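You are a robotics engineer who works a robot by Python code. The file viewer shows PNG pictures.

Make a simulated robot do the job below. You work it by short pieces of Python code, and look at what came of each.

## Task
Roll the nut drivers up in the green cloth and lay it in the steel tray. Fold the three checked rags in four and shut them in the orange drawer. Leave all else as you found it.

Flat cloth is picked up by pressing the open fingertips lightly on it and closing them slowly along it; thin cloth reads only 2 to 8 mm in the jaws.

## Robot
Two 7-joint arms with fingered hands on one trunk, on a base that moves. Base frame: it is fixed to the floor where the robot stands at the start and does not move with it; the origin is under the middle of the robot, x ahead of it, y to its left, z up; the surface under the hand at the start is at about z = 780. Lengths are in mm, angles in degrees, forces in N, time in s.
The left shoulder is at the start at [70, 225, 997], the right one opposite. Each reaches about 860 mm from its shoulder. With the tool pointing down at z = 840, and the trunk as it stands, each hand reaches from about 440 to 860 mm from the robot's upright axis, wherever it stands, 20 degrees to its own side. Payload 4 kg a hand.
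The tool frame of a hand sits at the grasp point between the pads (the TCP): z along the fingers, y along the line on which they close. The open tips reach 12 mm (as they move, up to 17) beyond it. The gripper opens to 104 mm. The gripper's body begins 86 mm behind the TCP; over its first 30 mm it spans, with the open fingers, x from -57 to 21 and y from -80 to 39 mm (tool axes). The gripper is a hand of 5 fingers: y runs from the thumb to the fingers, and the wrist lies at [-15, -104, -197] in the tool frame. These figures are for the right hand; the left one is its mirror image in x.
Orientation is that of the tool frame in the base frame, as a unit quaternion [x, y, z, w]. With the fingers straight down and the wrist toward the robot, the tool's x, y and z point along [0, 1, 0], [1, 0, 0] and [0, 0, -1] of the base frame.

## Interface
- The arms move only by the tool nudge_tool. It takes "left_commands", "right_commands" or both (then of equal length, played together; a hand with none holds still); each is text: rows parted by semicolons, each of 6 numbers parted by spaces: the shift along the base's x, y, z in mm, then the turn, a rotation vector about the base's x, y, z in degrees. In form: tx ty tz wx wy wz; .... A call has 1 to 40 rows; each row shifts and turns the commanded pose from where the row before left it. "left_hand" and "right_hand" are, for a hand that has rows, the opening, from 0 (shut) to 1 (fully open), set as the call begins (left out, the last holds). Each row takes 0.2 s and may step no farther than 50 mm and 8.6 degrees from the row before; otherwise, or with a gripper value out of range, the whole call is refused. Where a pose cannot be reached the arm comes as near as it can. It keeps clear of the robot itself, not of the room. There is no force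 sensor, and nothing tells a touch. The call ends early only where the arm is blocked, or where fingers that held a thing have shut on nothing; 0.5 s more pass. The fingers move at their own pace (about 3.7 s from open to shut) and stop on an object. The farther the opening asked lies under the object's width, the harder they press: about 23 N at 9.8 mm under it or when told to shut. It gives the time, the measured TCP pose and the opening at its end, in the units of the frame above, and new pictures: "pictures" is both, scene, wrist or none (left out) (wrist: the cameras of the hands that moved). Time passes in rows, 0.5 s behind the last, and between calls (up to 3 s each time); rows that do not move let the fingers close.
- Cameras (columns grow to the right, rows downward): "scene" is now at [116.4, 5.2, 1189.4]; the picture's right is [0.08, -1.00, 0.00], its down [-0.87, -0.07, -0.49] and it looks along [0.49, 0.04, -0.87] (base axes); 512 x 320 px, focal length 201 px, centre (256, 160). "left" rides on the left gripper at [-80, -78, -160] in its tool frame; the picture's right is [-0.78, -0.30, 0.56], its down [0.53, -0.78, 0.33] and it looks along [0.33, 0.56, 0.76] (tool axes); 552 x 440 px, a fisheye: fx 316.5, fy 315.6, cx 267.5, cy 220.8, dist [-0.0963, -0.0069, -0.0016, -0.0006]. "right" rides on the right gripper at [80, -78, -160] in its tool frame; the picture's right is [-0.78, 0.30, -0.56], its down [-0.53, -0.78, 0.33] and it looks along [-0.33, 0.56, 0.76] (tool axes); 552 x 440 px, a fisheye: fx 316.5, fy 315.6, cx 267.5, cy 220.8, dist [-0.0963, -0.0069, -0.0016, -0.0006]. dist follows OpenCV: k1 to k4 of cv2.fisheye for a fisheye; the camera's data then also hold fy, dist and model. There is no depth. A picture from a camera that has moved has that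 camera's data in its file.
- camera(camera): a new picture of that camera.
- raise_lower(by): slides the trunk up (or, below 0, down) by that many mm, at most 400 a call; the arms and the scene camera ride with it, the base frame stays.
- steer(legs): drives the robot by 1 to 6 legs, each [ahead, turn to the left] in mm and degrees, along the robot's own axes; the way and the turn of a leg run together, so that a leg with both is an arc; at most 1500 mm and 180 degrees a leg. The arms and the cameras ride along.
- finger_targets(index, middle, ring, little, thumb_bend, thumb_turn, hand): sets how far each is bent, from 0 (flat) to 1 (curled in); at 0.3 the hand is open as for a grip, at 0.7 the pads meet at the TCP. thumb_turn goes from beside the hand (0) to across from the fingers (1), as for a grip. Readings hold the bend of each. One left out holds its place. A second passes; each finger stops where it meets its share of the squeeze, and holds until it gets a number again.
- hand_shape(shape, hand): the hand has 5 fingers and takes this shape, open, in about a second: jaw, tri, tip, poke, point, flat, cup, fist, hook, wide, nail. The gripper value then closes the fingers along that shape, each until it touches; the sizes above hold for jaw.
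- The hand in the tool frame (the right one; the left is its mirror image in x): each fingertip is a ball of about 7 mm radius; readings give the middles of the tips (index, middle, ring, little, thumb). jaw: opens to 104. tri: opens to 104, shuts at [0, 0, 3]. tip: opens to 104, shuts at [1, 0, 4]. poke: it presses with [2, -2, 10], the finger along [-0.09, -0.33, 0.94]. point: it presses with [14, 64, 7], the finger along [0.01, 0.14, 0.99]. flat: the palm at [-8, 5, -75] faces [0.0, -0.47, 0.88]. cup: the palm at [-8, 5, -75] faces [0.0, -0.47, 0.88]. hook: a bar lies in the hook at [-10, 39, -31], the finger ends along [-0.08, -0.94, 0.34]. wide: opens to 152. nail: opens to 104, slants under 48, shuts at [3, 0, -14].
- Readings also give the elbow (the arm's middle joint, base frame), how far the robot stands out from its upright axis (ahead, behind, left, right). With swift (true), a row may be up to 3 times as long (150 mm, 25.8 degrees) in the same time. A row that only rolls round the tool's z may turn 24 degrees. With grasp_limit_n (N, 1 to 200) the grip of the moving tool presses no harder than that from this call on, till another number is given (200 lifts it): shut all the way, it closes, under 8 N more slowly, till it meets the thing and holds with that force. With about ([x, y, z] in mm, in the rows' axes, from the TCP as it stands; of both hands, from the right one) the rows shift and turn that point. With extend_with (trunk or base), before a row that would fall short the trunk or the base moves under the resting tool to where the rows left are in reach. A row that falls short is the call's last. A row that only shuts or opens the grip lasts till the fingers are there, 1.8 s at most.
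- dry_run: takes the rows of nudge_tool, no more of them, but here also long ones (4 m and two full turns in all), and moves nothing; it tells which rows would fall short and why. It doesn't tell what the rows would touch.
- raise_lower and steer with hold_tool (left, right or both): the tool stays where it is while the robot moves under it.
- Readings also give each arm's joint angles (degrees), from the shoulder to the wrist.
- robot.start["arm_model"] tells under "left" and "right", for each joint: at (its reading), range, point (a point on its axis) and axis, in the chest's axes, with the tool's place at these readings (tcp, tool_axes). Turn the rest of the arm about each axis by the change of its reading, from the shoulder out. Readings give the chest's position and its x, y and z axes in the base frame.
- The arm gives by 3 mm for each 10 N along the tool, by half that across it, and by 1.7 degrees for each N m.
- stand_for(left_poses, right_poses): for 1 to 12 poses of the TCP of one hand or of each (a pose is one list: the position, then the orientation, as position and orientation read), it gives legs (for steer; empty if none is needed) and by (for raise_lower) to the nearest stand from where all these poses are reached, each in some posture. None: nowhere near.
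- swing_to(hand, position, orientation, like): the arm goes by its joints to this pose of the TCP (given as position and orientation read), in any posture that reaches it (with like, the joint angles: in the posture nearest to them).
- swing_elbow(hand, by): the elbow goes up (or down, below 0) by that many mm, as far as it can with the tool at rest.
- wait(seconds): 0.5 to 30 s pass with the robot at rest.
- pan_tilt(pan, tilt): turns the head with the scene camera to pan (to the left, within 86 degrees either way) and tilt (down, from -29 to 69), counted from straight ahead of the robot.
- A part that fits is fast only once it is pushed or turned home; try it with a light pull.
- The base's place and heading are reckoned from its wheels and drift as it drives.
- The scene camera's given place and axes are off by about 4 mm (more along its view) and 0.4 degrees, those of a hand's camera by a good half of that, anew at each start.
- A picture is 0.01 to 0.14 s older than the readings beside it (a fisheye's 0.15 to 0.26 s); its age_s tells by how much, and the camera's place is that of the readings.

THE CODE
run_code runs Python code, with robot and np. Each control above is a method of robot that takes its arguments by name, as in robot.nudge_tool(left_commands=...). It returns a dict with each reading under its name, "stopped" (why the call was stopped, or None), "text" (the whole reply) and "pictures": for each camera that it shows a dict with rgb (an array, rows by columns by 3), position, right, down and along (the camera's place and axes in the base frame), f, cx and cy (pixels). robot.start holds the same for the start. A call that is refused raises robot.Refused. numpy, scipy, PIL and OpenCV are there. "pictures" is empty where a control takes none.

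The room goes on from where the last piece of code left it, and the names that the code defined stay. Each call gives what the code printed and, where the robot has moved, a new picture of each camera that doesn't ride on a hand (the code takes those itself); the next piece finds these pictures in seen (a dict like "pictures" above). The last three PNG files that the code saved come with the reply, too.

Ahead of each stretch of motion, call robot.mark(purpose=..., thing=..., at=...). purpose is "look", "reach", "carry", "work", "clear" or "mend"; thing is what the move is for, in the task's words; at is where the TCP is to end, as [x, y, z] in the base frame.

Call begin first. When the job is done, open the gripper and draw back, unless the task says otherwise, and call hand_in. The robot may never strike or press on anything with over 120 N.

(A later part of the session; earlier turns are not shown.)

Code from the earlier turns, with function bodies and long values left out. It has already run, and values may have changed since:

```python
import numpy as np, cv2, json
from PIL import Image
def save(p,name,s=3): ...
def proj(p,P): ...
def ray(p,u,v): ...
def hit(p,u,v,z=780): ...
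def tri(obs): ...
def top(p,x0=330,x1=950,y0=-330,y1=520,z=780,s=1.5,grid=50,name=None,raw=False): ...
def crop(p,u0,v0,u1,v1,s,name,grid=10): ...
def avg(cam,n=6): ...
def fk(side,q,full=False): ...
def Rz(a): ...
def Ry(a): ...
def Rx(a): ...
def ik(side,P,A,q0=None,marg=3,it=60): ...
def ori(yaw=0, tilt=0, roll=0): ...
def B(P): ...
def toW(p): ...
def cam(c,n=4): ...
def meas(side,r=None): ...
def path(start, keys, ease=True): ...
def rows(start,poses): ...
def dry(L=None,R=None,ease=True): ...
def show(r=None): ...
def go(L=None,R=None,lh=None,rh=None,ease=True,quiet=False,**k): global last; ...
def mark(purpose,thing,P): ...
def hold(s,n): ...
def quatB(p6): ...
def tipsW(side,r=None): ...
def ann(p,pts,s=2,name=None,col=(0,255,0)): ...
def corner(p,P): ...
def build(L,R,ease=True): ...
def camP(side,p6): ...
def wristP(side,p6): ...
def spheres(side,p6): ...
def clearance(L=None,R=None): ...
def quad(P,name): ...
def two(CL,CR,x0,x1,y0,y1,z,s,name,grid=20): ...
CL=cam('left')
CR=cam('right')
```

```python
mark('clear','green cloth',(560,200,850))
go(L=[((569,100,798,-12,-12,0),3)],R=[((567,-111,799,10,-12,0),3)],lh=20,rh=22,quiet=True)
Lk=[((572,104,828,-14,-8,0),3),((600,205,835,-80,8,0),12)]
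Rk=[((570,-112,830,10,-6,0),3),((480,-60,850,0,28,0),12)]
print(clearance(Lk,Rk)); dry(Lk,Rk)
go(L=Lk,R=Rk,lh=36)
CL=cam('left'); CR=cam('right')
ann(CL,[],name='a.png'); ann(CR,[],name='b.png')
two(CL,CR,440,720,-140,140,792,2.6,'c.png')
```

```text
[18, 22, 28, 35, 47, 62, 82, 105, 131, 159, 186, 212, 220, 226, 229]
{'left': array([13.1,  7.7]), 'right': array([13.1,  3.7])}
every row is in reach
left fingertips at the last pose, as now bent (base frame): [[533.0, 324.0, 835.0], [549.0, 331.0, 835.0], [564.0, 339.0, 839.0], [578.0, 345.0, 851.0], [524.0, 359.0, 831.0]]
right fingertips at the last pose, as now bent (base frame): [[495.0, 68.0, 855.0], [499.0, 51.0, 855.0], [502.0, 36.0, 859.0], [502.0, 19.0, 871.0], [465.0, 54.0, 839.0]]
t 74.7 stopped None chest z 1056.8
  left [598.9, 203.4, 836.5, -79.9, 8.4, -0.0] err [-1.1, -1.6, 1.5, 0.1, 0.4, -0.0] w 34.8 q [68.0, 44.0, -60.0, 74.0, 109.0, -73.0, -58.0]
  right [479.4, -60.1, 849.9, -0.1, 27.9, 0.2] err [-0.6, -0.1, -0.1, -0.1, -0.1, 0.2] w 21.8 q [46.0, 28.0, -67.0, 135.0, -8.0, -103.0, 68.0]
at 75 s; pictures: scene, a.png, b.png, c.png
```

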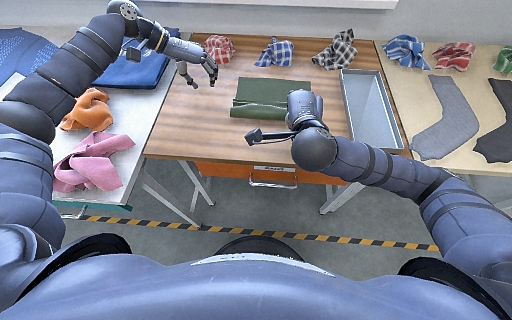

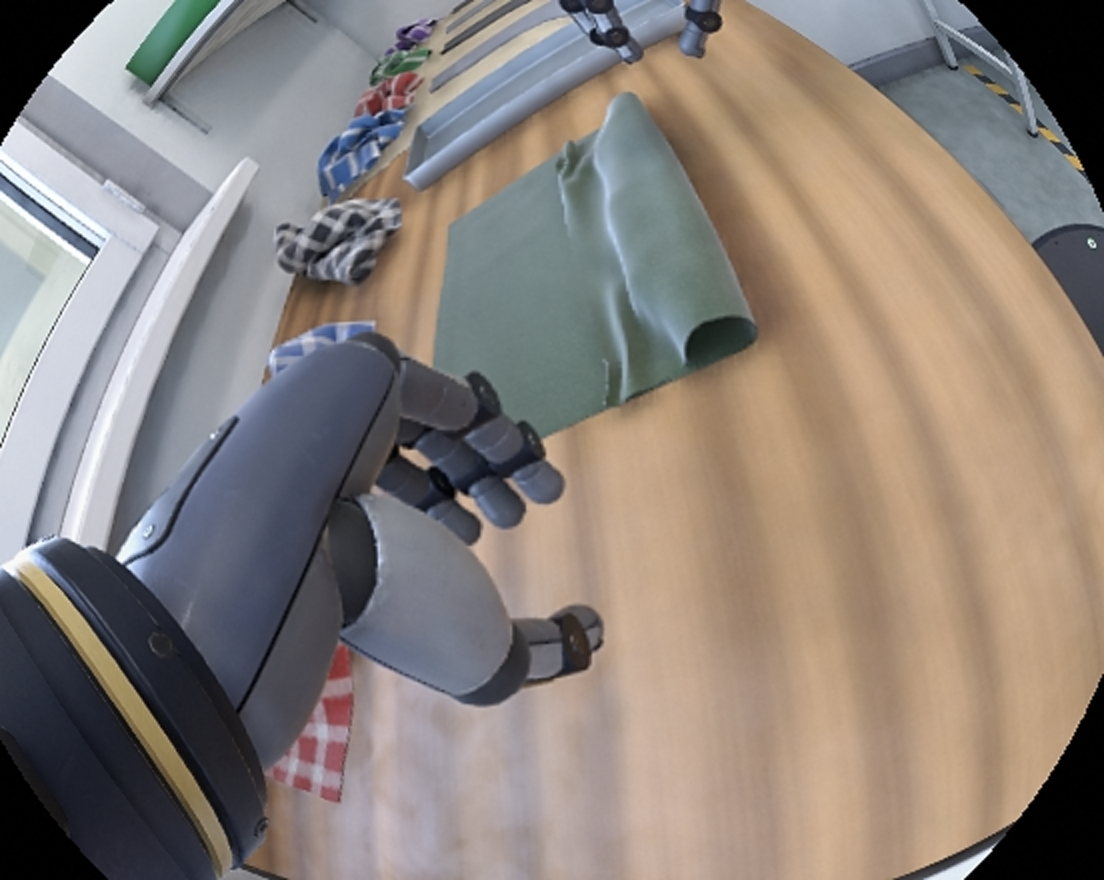

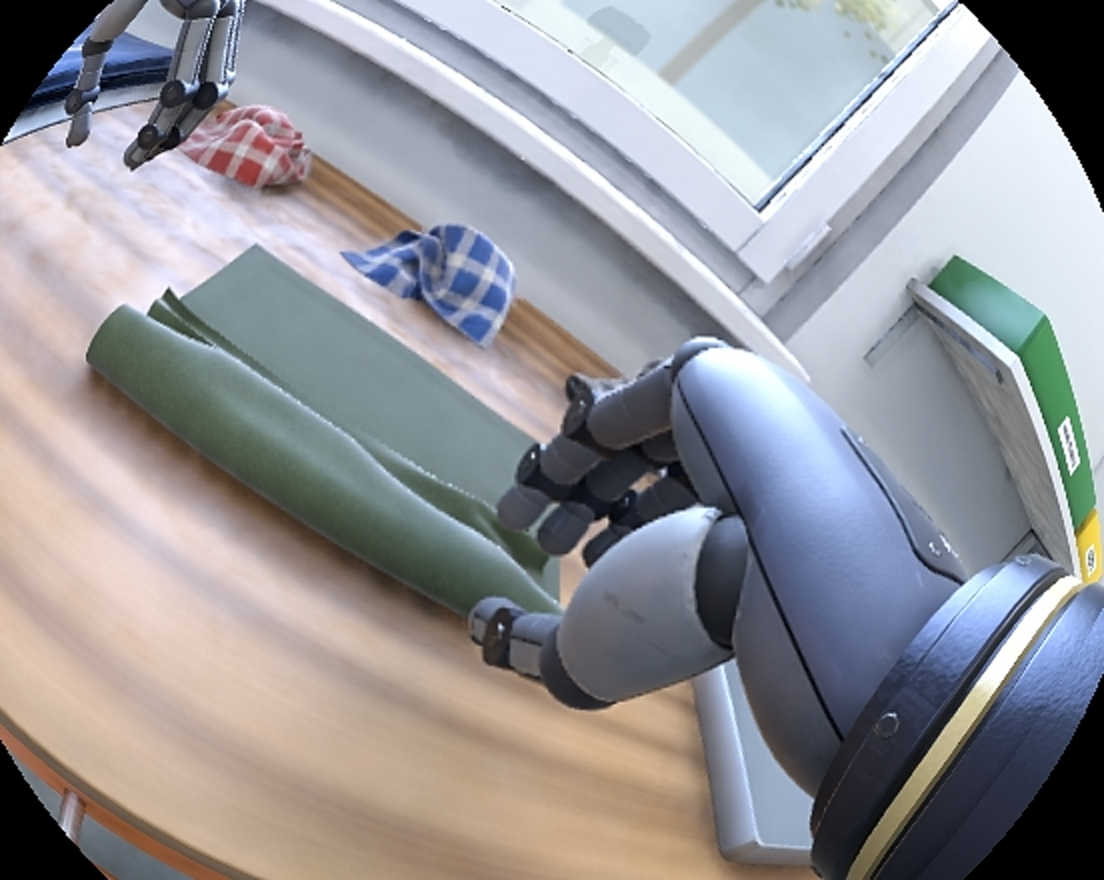

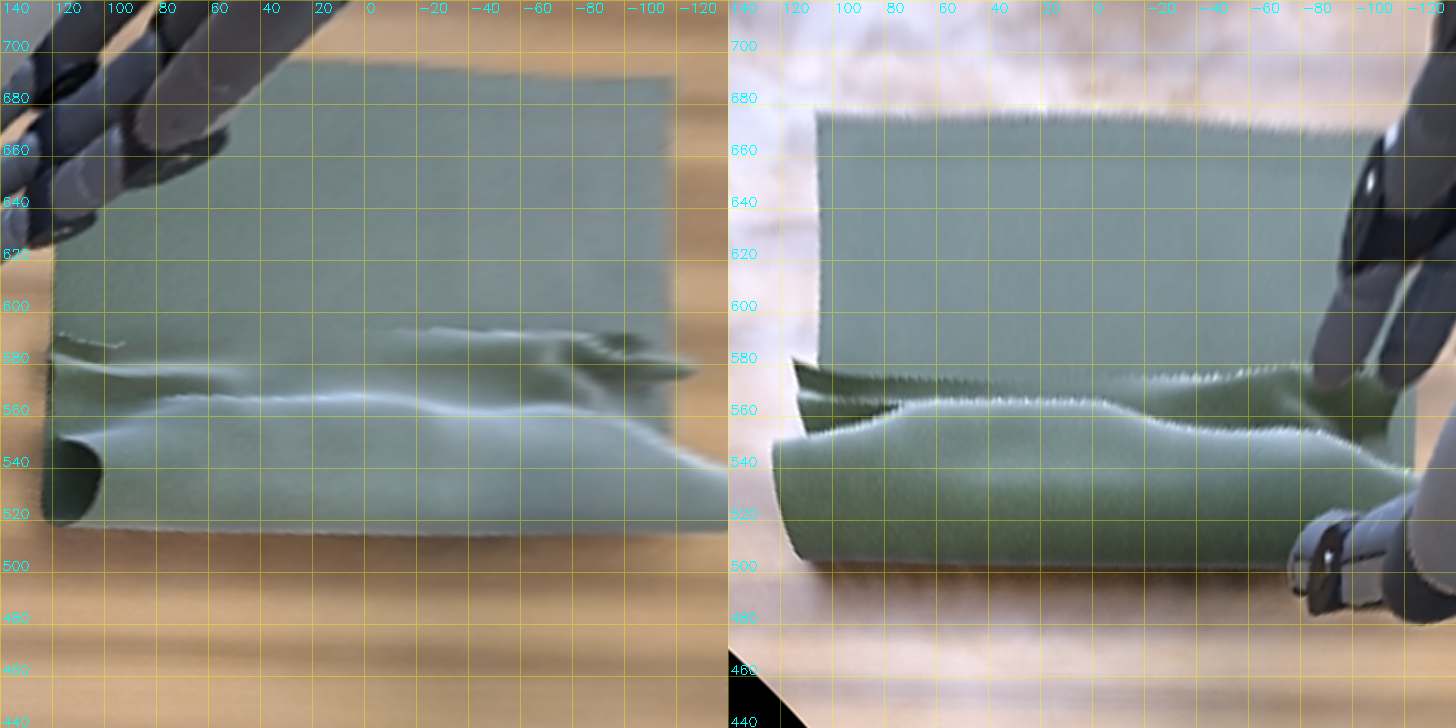

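```python
mark('reach','green cloth, to roll it with the flat hand',(455,0,750))
last=robot.hand_shape(shape='flat',hand='right'); show()
print(last['right_fingertips'],last['right_bend']); print(tipsW('right').round(1))
CL=cam('left'); CR=cam('right'); S=cam('scene')
ann(CR,tipsW('right'),name='b.png'); crop(S,190,50,400,210,6,'a.png')
```

```text
t 75.6 stopped None chest z 1056.8
  left [599.0, 203.4, 836.7, -79.8, 8.4, -0.0] err [-1.0, -1.6, 1.7, 0.2, 0.4, -0.0] w 34.8 q [68.0, 44.0, -60.0, 74.0, 109.0, -73.0, -58.0]
  right [479.7, -59.8, 850.3, -0.1, 27.9, 0.2] err [-0.3, 0.2, 0.3, -0.1, -0.1, 0.2] w 95.8 q [46.0, 28.0, -67.0, 135.0, -8.0, -103.0, 68.0]
[[11.1, 92.4, -19.9], [-11.4, 104.7, -17.8], [-32.8, 94.2, -21.4], [-55.2, 70.2, -30.7], [44.8, 53.7, -46.4]] [0.05, 0.0, 0.02, 0.1, 0.33, 0.15]
[[ 552.   -48.9  911.1]
 [ 563.9  -71.4  915. ]
 [ 552.9  -92.8  913.1]
 [ 527.4 -115.2  910.1]
 [ 505.4  -15.2  916.6]]
at 76 s; pictures: scene, b.png, a.png
```

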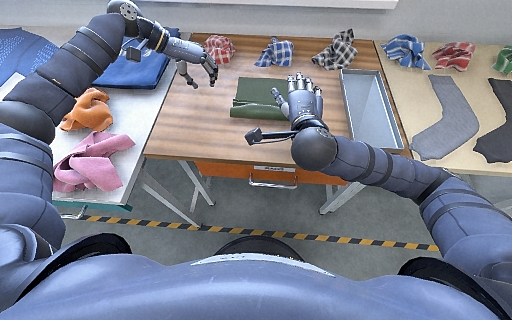

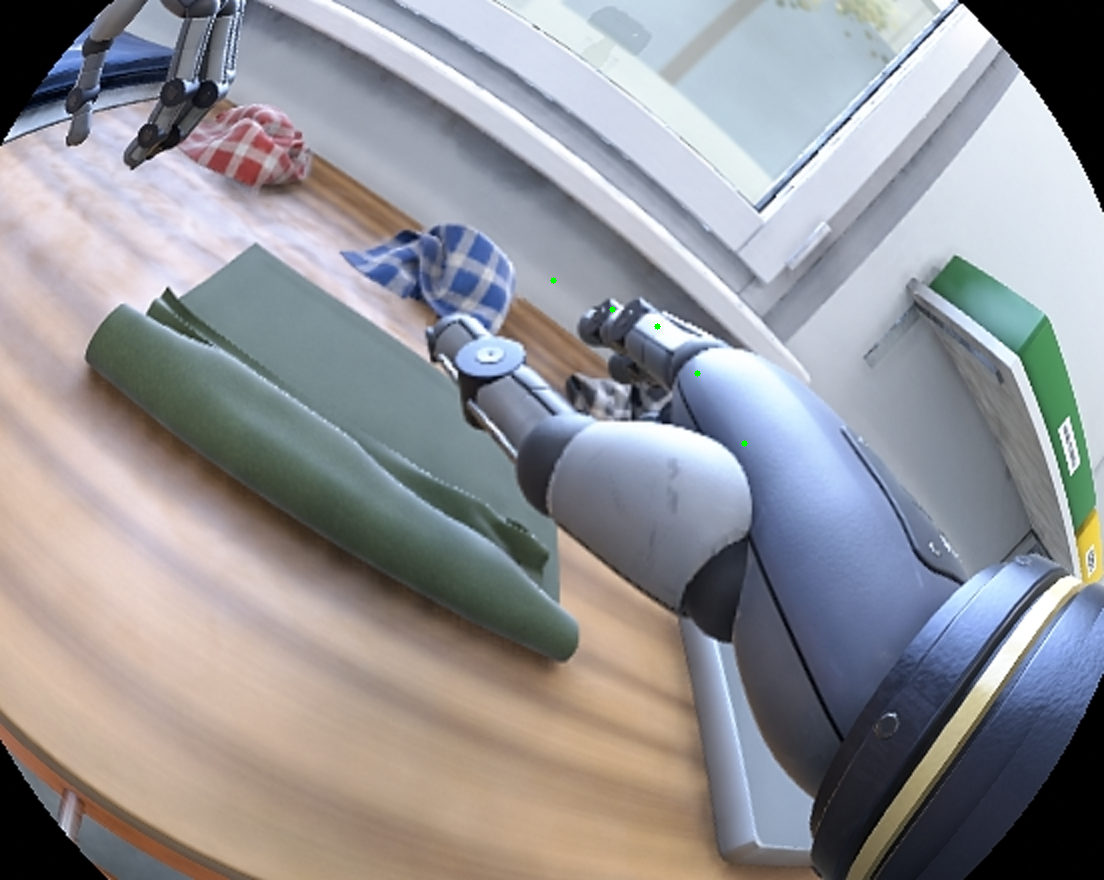

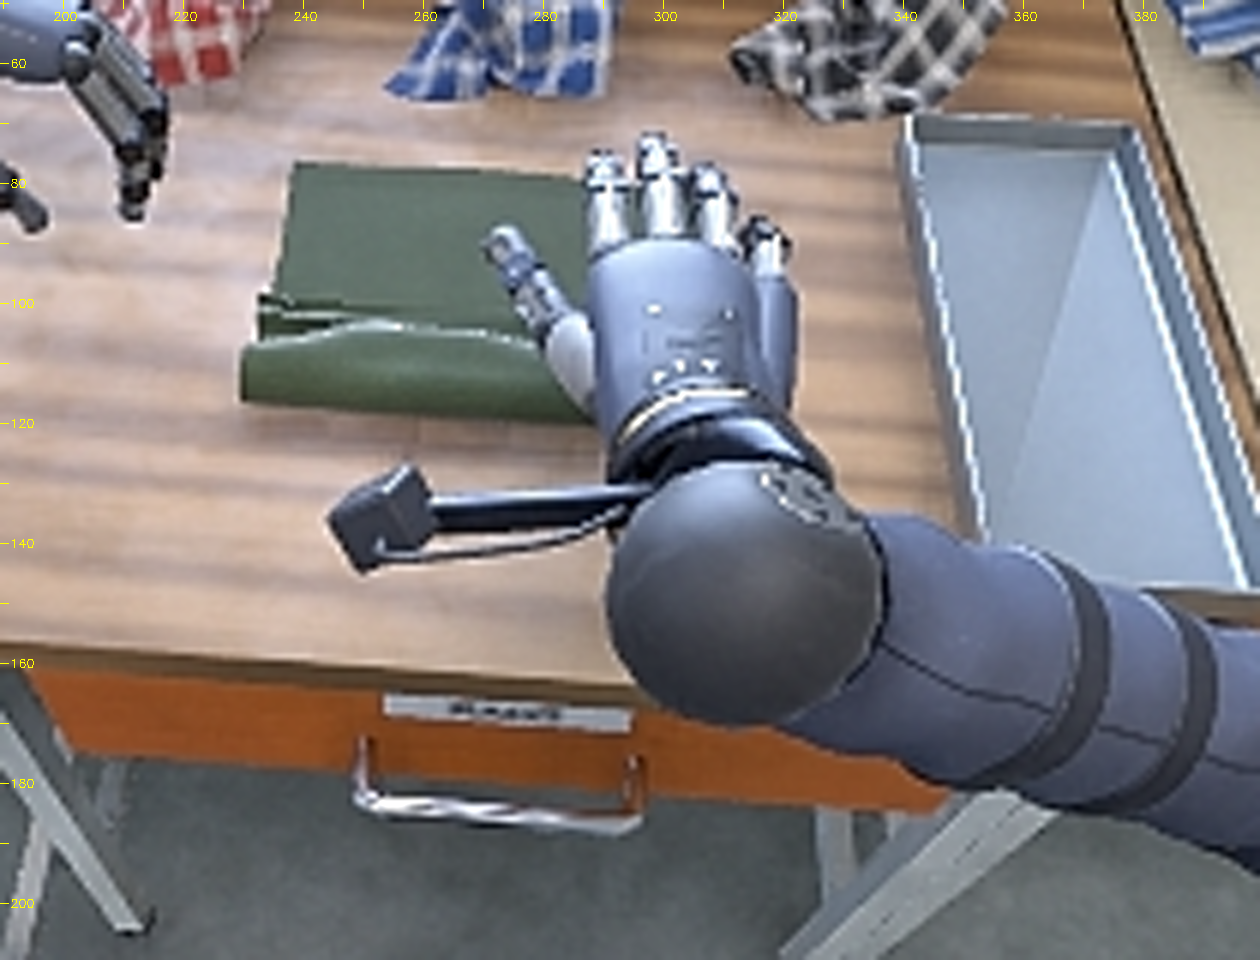

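```python
print([k for k in robot.camera(camera='right').keys()])
last=robot.wait(seconds=0.5); show()
print(last['right_fingertips'],last['right_bend']); print(tipsW('right').round(1))
CR=cam('right'); ann(CR,tipsW('right'),name='b.png');
```

```text
['stopped', 'text', 'taken', 'pictures']
t 76.1 stopped None chest z 1056.8
  left [598.9, 203.6, 836.6, -79.8, 8.4, -0.0] err [-1.1, -1.4, 1.6, 0.2, 0.4, -0.0] w 34.8 q [68.0, 44.0, -60.0, 74.0, 109.0, -73.0, -58.0]
  right [479.6, -59.8, 850.2, -0.1, 27.9, 0.2] err [-0.4, 0.2, 0.2, -0.1, -0.1, 0.2] w 0.0 q [46.0, 28.0, -67.0, 135.0, -8.0, -103.0, 68.0]
[[11.9, 96.5, -24.4], [-10.7, 106.4, -19.1], [-32.9, 96.4, -24.1], [-55.3, 75.7, -36.0], [41.0, 56.7, -47.2]] [0.0, 0.0, 0.0, 0.0, 0.32, 0.0]
[[ 553.5  -48.1  916.9]
 [ 564.7  -70.7  916.8]
 [ 553.5  -92.9  916.5]
 [ 529.7 -115.3  917.2]
 [ 507.6  -19.   918.6]]
at 76 s; pictures: scene, b.png
```

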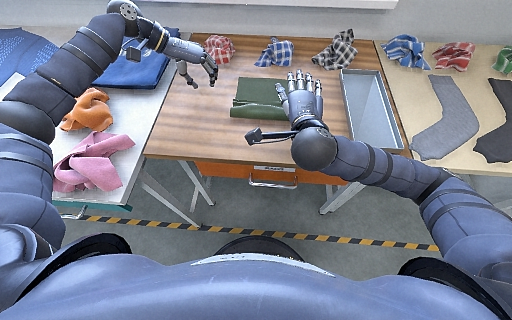

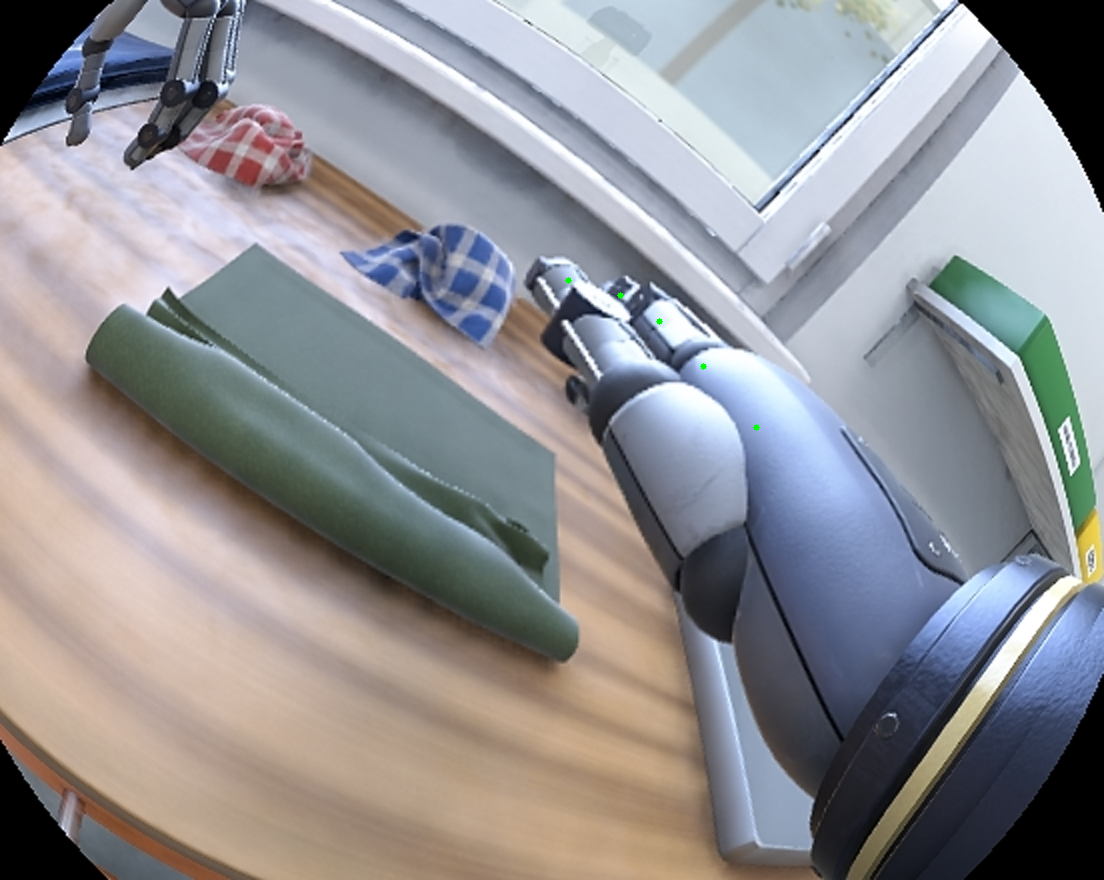

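```python
mark('reach','green cloth, to roll it with the flat hand',(484,3,740))
Rk=[((484,3,765,0,27,0),7),((484,3,740,0,27,0),5)]
dry(R=Rk); go(R=Rk)
print(tipsW('right').round(1))
CL=cam('left'); CR=cam('right')
a=crop(CL,200,0,420,230,3,None,0); b=crop(CR,0,130,300,360,3,None,0); Image.fromarray(np.hstack([a,b])).save('a.png')
mark('work','green cloth, rolling',(534,3,740))
go(R=[((534,3,740,0,27,0),8)],ease=False)
print(tipsW('right').round(1))
CL=cam('left'); CR=cam('right')
a=crop(CL,200,0,420,230,3,None,0); b=crop(CR,0,130,300,360,3,None,0); Image.fromarray(np.hstack([a,b])).save('b.png')
top(CL,480,740,-140,140,z=781,s=3,grid=20,name='c.png');
```

```text
{'right': array([19.3,  0.2])}
every row is in reach
right fingertips at the last pose, as now bent (base frame): [[538.0, 149.0, 805.0], [554.0, 130.0, 805.0], [549.0, 106.0, 806.0], [531.0, 79.0, 807.0], [487.0, 167.0, 808.0]]
t 78.7 stopped None chest z 1056.8
  left [598.8, 203.5, 836.7, -79.8, 8.4, -0.0] err [-1.2, -1.5, 1.7, 0.2, 0.4, -0.0] w 34.8 q [68.0, 44.0, -60.0, 74.0, 109.0, -73.0, -58.0]
  right [482.7, 3.2, 740.2, -0.1, 26.9, 0.0] err [-1.3, 0.2, 0.2, -0.1, -0.1, 0.0] w 0.0 q [39.0, 20.0, -78.0, 118.0, -21.0, -94.0, 77.0]
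[[557.4  15.  807.3]
 [569.   -7.6 805.3]
 [557.8 -29.8 805.3]
 [533.9 -52.1 806.5]
 [511.6  43.8 808.1]]
t 80.8 stopped None chest z 1056.4
  left [598.9, 203.6, 836.6, -79.8, 8.4, -0.0] err [-1.1, -1.4, 1.6, 0.2, 0.4, -0.0] w 34.8 q [68.0, 44.0, -60.0, 74.0, 109.0, -73.0, -58.0]
  right [533.8, 3.5, 740.3, 0.0, 26.8, -0.0] err [-0.2, 0.5, 0.3, 0.0, -0.2, -0.0] w 0.0 q [42.0, 19.0, -75.0, 110.0, -16.0, -87.0, 76.0]
[[608.4  15.3 805.5]
 [620.1  -7.2 805.4]
 [608.9 -29.4 805.3]
 [585.1 -51.8 806.6]
 [563.5  43.6 808.3]]
at 81 s; pictures: scene, a.png, b.png, c.png
```

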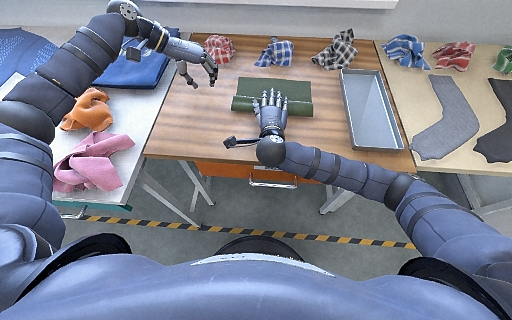

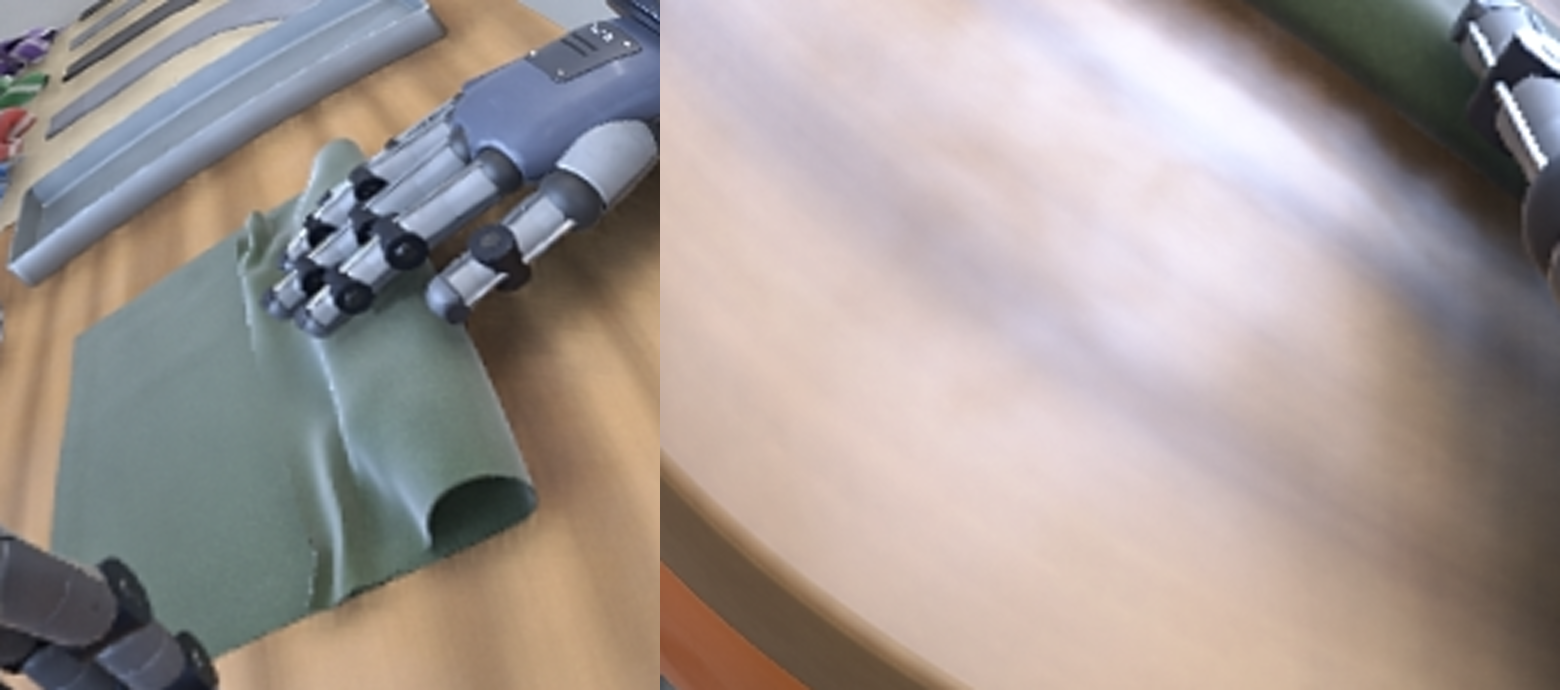

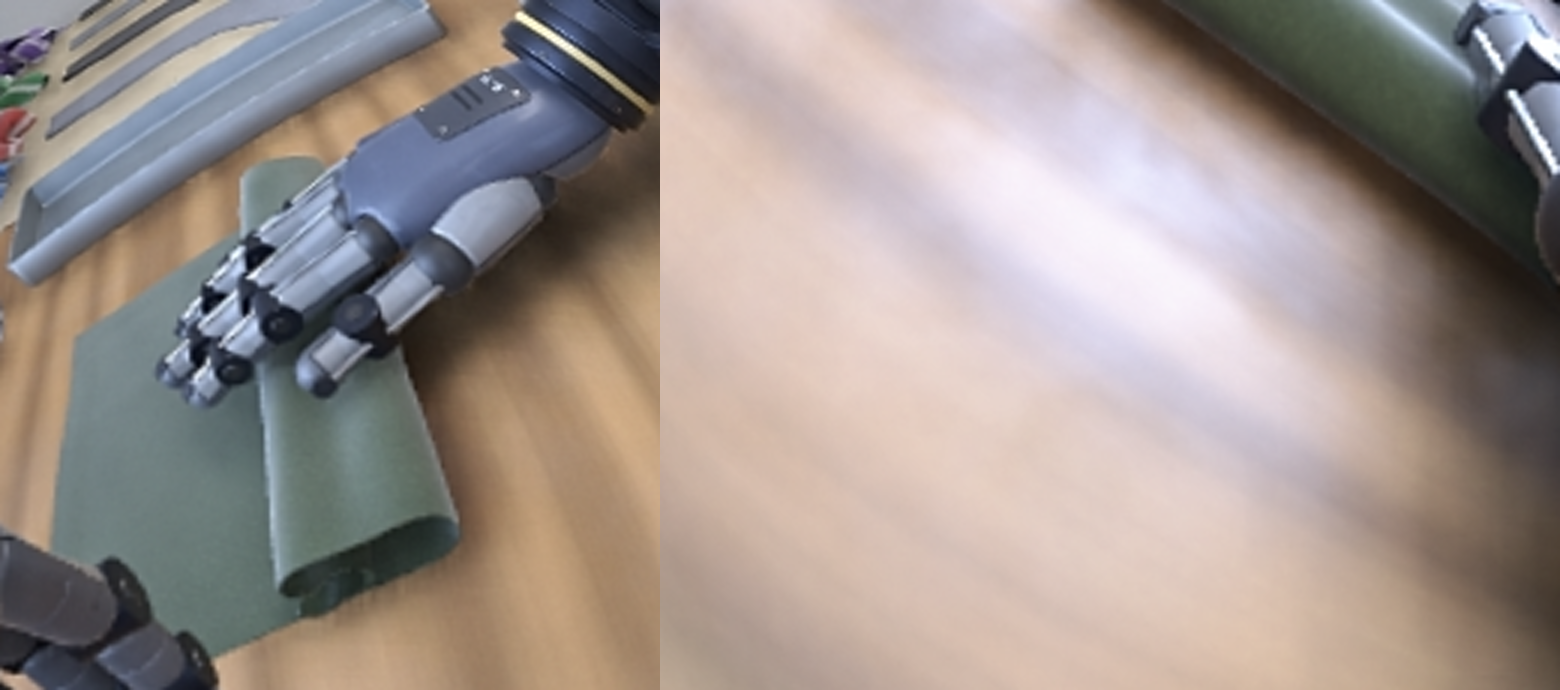

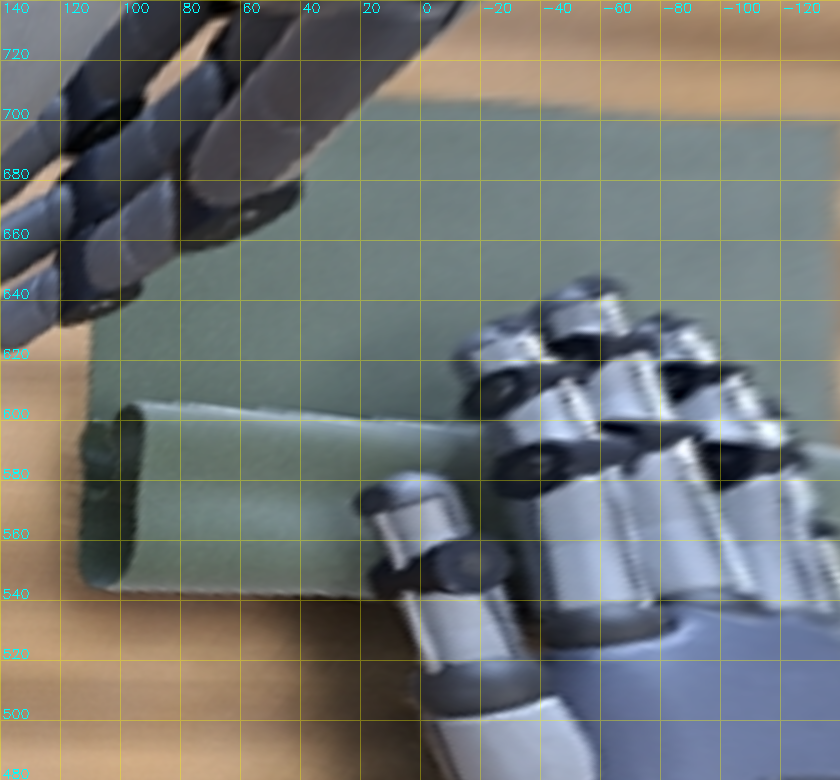

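```python
mark('work','green cloth, rolling',(614,3,741))
go(R=[((614,3,741.5,0,27,0),10)],ease=False)
print(tipsW('right').round(1))
CL=cam('left'); CR=cam('right')
crop(CL,150,0,420,270,3,'b.png',0)
top(CL,520,760,-140,140,z=790,s=3,grid=20,name='c.png');
```

```text
t 83.3 stopped None chest z 1057.4
  left [598.8, 203.4, 836.8, -79.8, 8.4, -0.0] err [-1.2, -1.6, 1.8, 0.2, 0.4, -0.0] w 34.8 q [68.0, 44.0, -60.0, 74.0, 109.0, -73.0, -58.0]
  right [613.4, 2.0, 741.9, -0.1, 26.9, 0.2] err [-0.6, -1.0, 0.4, -0.1, -0.1, 0.2] w 0.0 q [48.0, 17.0, -72.0, 96.0, -10.0, -76.0, 75.0]
[[687.9  13.6 807.2]
 [699.7  -8.9 807. ]
 [688.5 -31.1 806.9]
 [664.6 -53.5 808.1]
 [641.8  43.2 809. ]]
at 84 s; pictures: scene, b.png, c.png
```

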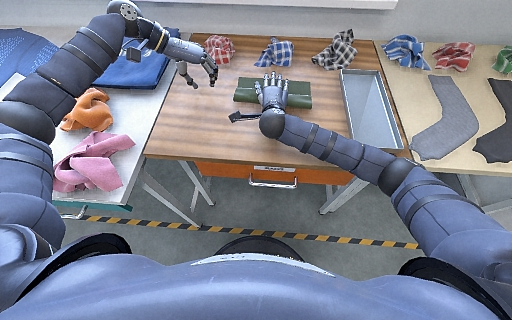

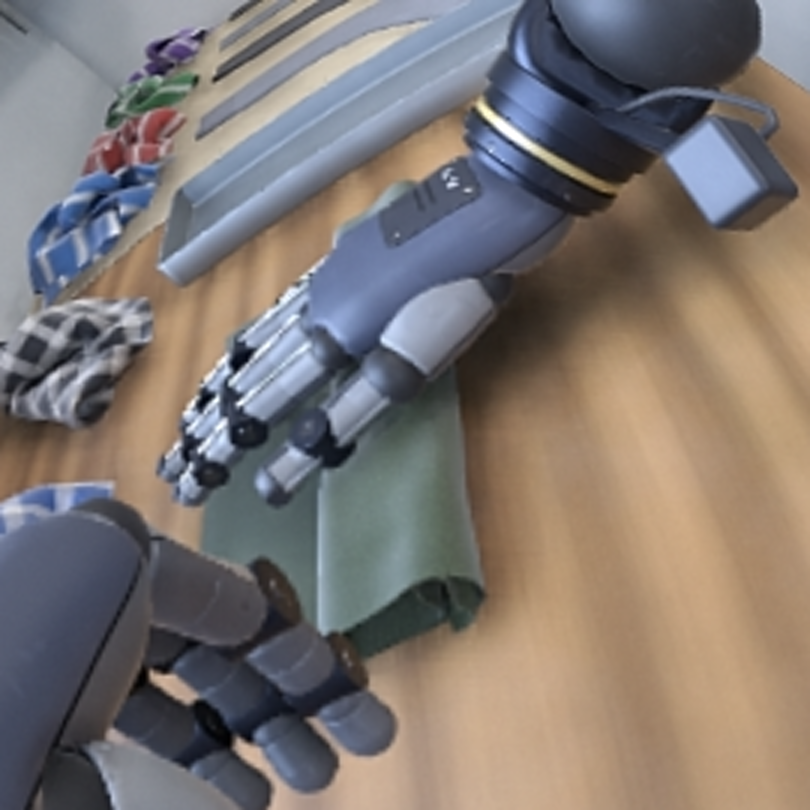

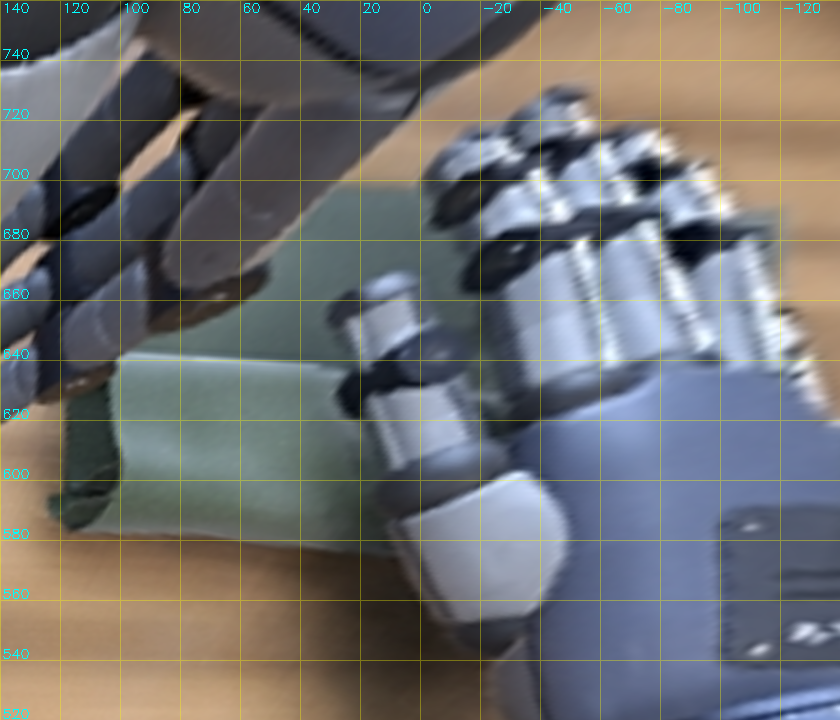

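```python
mark('work','green cloth, rolling',(670,6,742))
go(R=[((670,4,742,6,27,0),8)],ease=False)
CL=cam('left'); a=crop(CL,150,0,420,270,2.5,None,0)
mark('reach','green cloth, second stroke',(560,0,765))
go(R=[((668,4,762,6,27,0),3),((560,0,766,3,25,0),8)])
CL=cam('left'); CR=cam('right'); S=cam('scene')
b=crop(CL,150,0,420,270,2.5,None,0); Image.fromarray(np.hstack([a,b])).save('a.png')
ann(CR,[],name='b.png')
two(CL,S,540,780,-150,150,790,2.4,'c.png')
```

```text
t 85.9 stopped None chest z 1056.2
  left [598.6, 203.5, 836.9, -79.8, 8.4, -0.0] err [-1.4, -1.5, 1.9, 0.2, 0.4, -0.0] w 34.8 q [68.0, 44.0, -60.0, 74.0, 109.0, -73.0, -58.0]
  right [669.8, 3.2, 742.0, 5.8, 27.1, -0.3] err [-0.2, -0.8, -0.0, -0.2, 0.1, -0.3] w 0.0 q [53.0, 16.0, -72.0, 85.0, -4.0, -62.0, 71.0]
t 88.8 stopped None chest z 1057.2
  left [598.8, 203.7, 836.5, -79.8, 8.4, -0.0] err [-1.2, -1.3, 1.5, 0.2, 0.4, -0.0] w 34.8 q [68.0, 44.0, -60.0, 74.0, 109.0, -73.0, -58.0]
  right [560.0, -0.7, 765.8, 2.9, 24.9, -0.2] err [-0.0, -0.7, -0.2, -0.1, -0.1, -0.2] w 0.0 q [47.0, 20.0, -72.0, 109.0, -7.0, -84.0, 72.0]
at 89 s; pictures: scene, a.png, b.png, c.png
```

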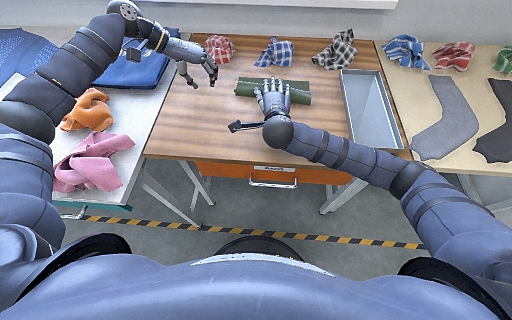

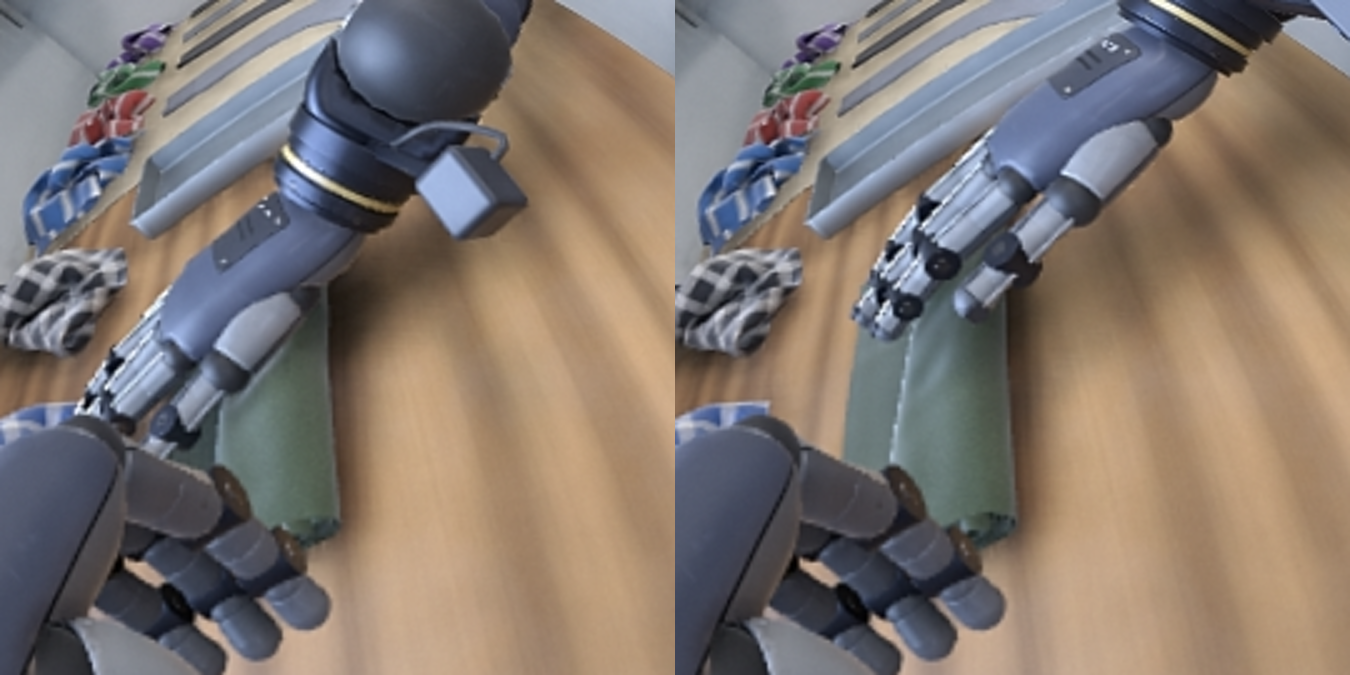

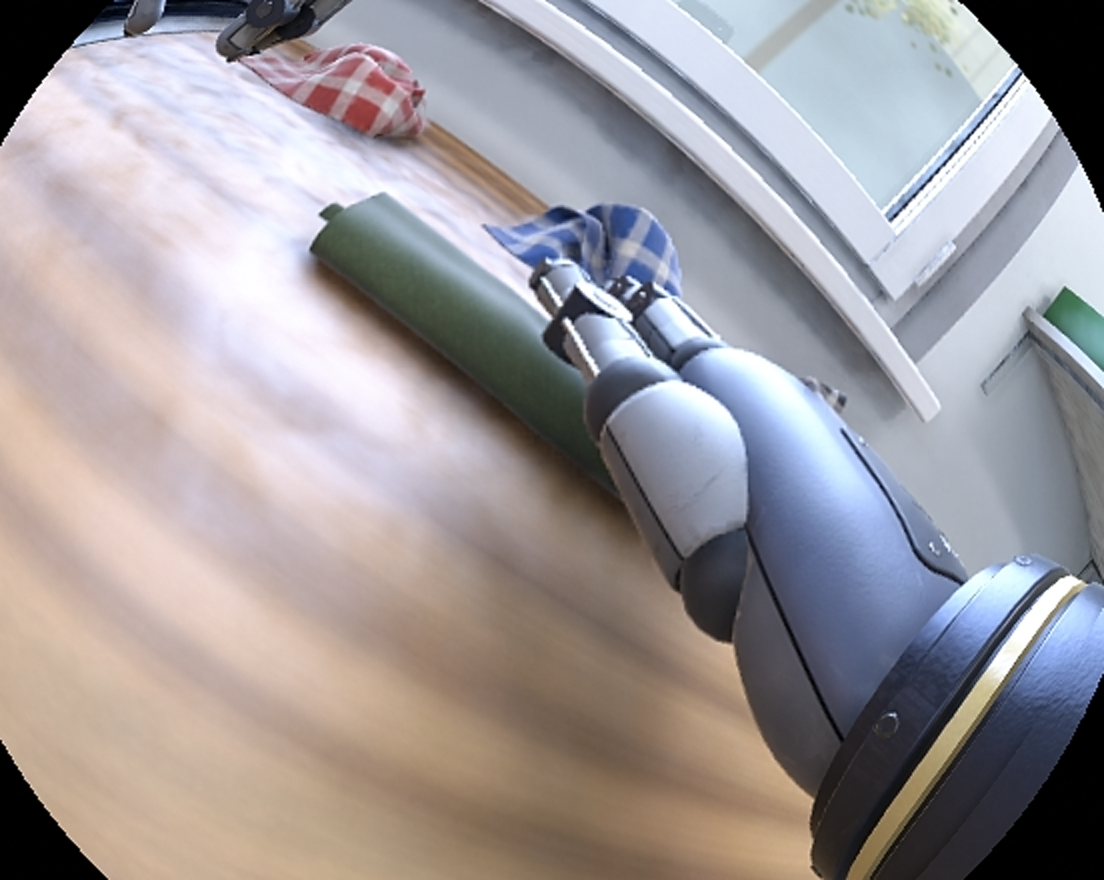

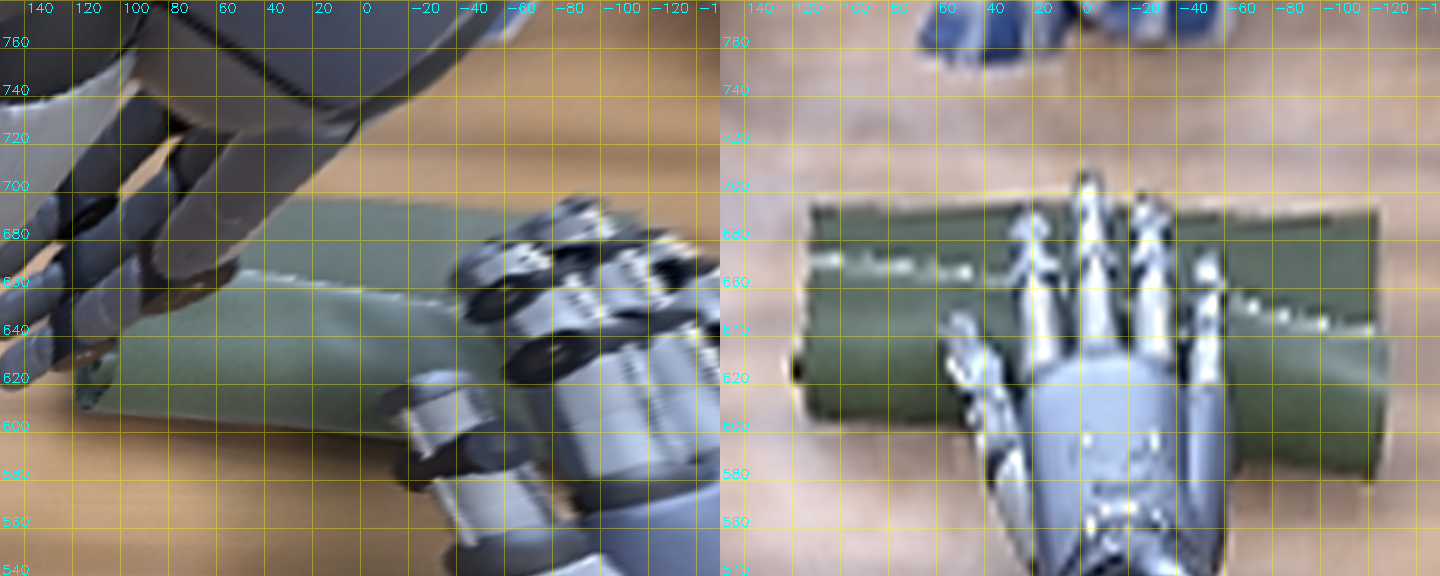

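```python
mark('work','green cloth, rolling over the tail',(700,-6,743))
go(R=[((553,-6,743.5,-2,26.5,0),4),((625,-8,743,4,26.5,0),9),((695,-12,743,9,26.5,0),9)])
CL=cam('left'); CR=cam('right'); S=cam('scene')
crop(CL,120,0,400,300,3,'a.png',0)
ann(CR,[],name='b.png')
two(CL,S,580,820,-150,150,790,2.4,'c.png')
```

```text
t 93.7 stopped None chest z 1056.5
  left [598.7, 203.6, 836.6, -79.8, 8.4, -0.0] err [-1.3, -1.4, 1.6, 0.2, 0.4, -0.0] w 34.8 q [68.0, 44.0, -60.0, 74.0, 109.0, -73.0, -58.0]
  right [695.6, -12.2, 743.3, 8.6, 26.4, -0.2] err [0.6, -0.2, 0.3, -0.4, -0.1, -0.2] w 0.0 q [56.0, 18.0, -72.0, 81.0, 1.0, -55.0, 68.0]
at 94 s; pictures: scene, a.png, b.png, c.png
```

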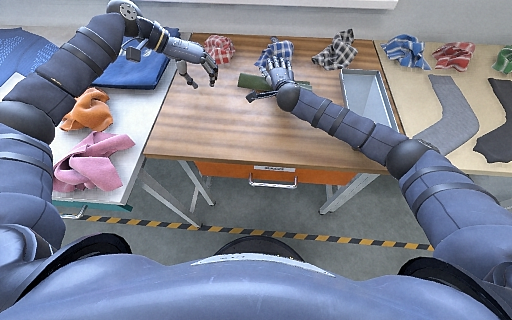

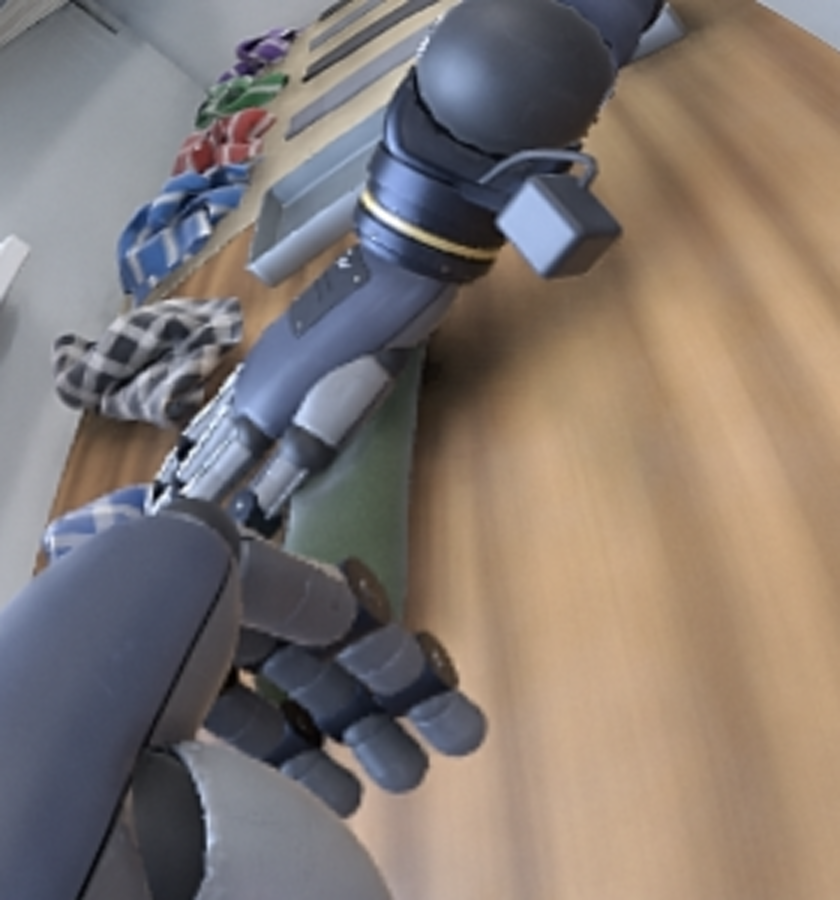

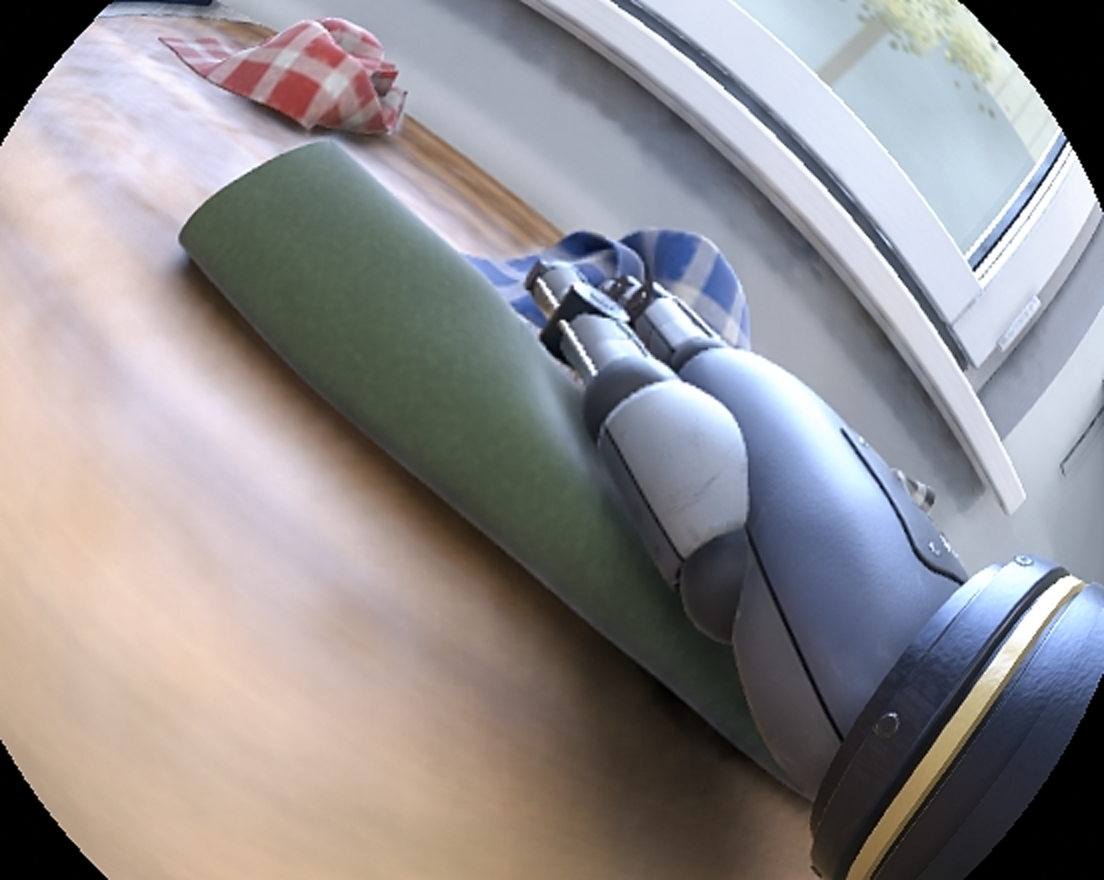

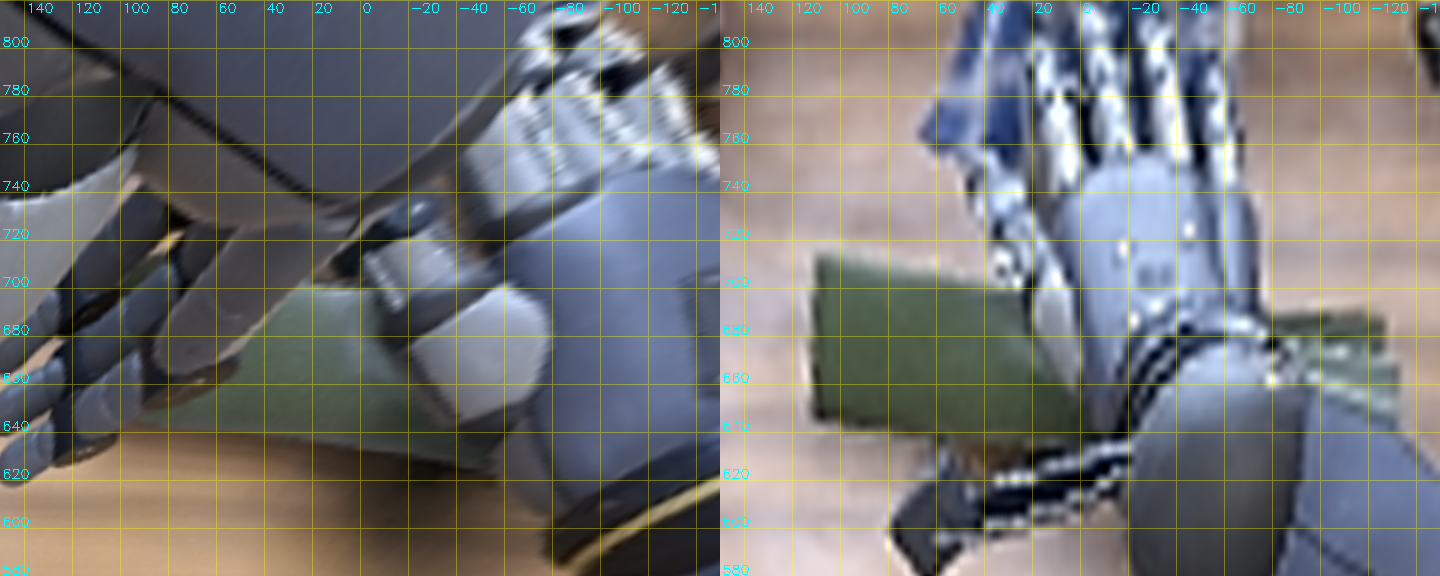

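```python
mark('work','green cloth, rolling over the tail',(690,-22,741))
go(R=[((693,-12,762,9,26.5,0),3),((612,-22,762,-2,27,0),6),((606,-22,740,-2,27,0),3)],quiet=True)
go(R=[((684,-24,740,6,27,0),10)],ease=False)
CL=cam('left'); CR=cam('right'); S=cam('scene')
crop(CL,120,0,400,300,3,'a.png',0)
ann(CR,[],name='b.png')
two(CL,S,580,820,-150,150,790,2.4,'c.png')
```

```text
t 99.2 stopped None chest z 1057.1
  left [598.3, 203.6, 836.9, -79.8, 8.4, -0.0] err [-1.7, -1.4, 1.9, 0.2, 0.4, -0.0] w 34.8 q [68.0, 44.0, -60.0, 74.0, 109.0, -73.0, -58.0]
  right [683.9, -24.0, 741.6, 5.9, 27.3, 0.2] err [-0.1, 0.0, 1.6, -0.1, 0.3, 0.2] w 0.0 q [54.0, 20.0, -71.0, 85.0, -3.0, -58.0, 71.0]
at 99 s; pictures: scene, a.png, b.png, c.png
```

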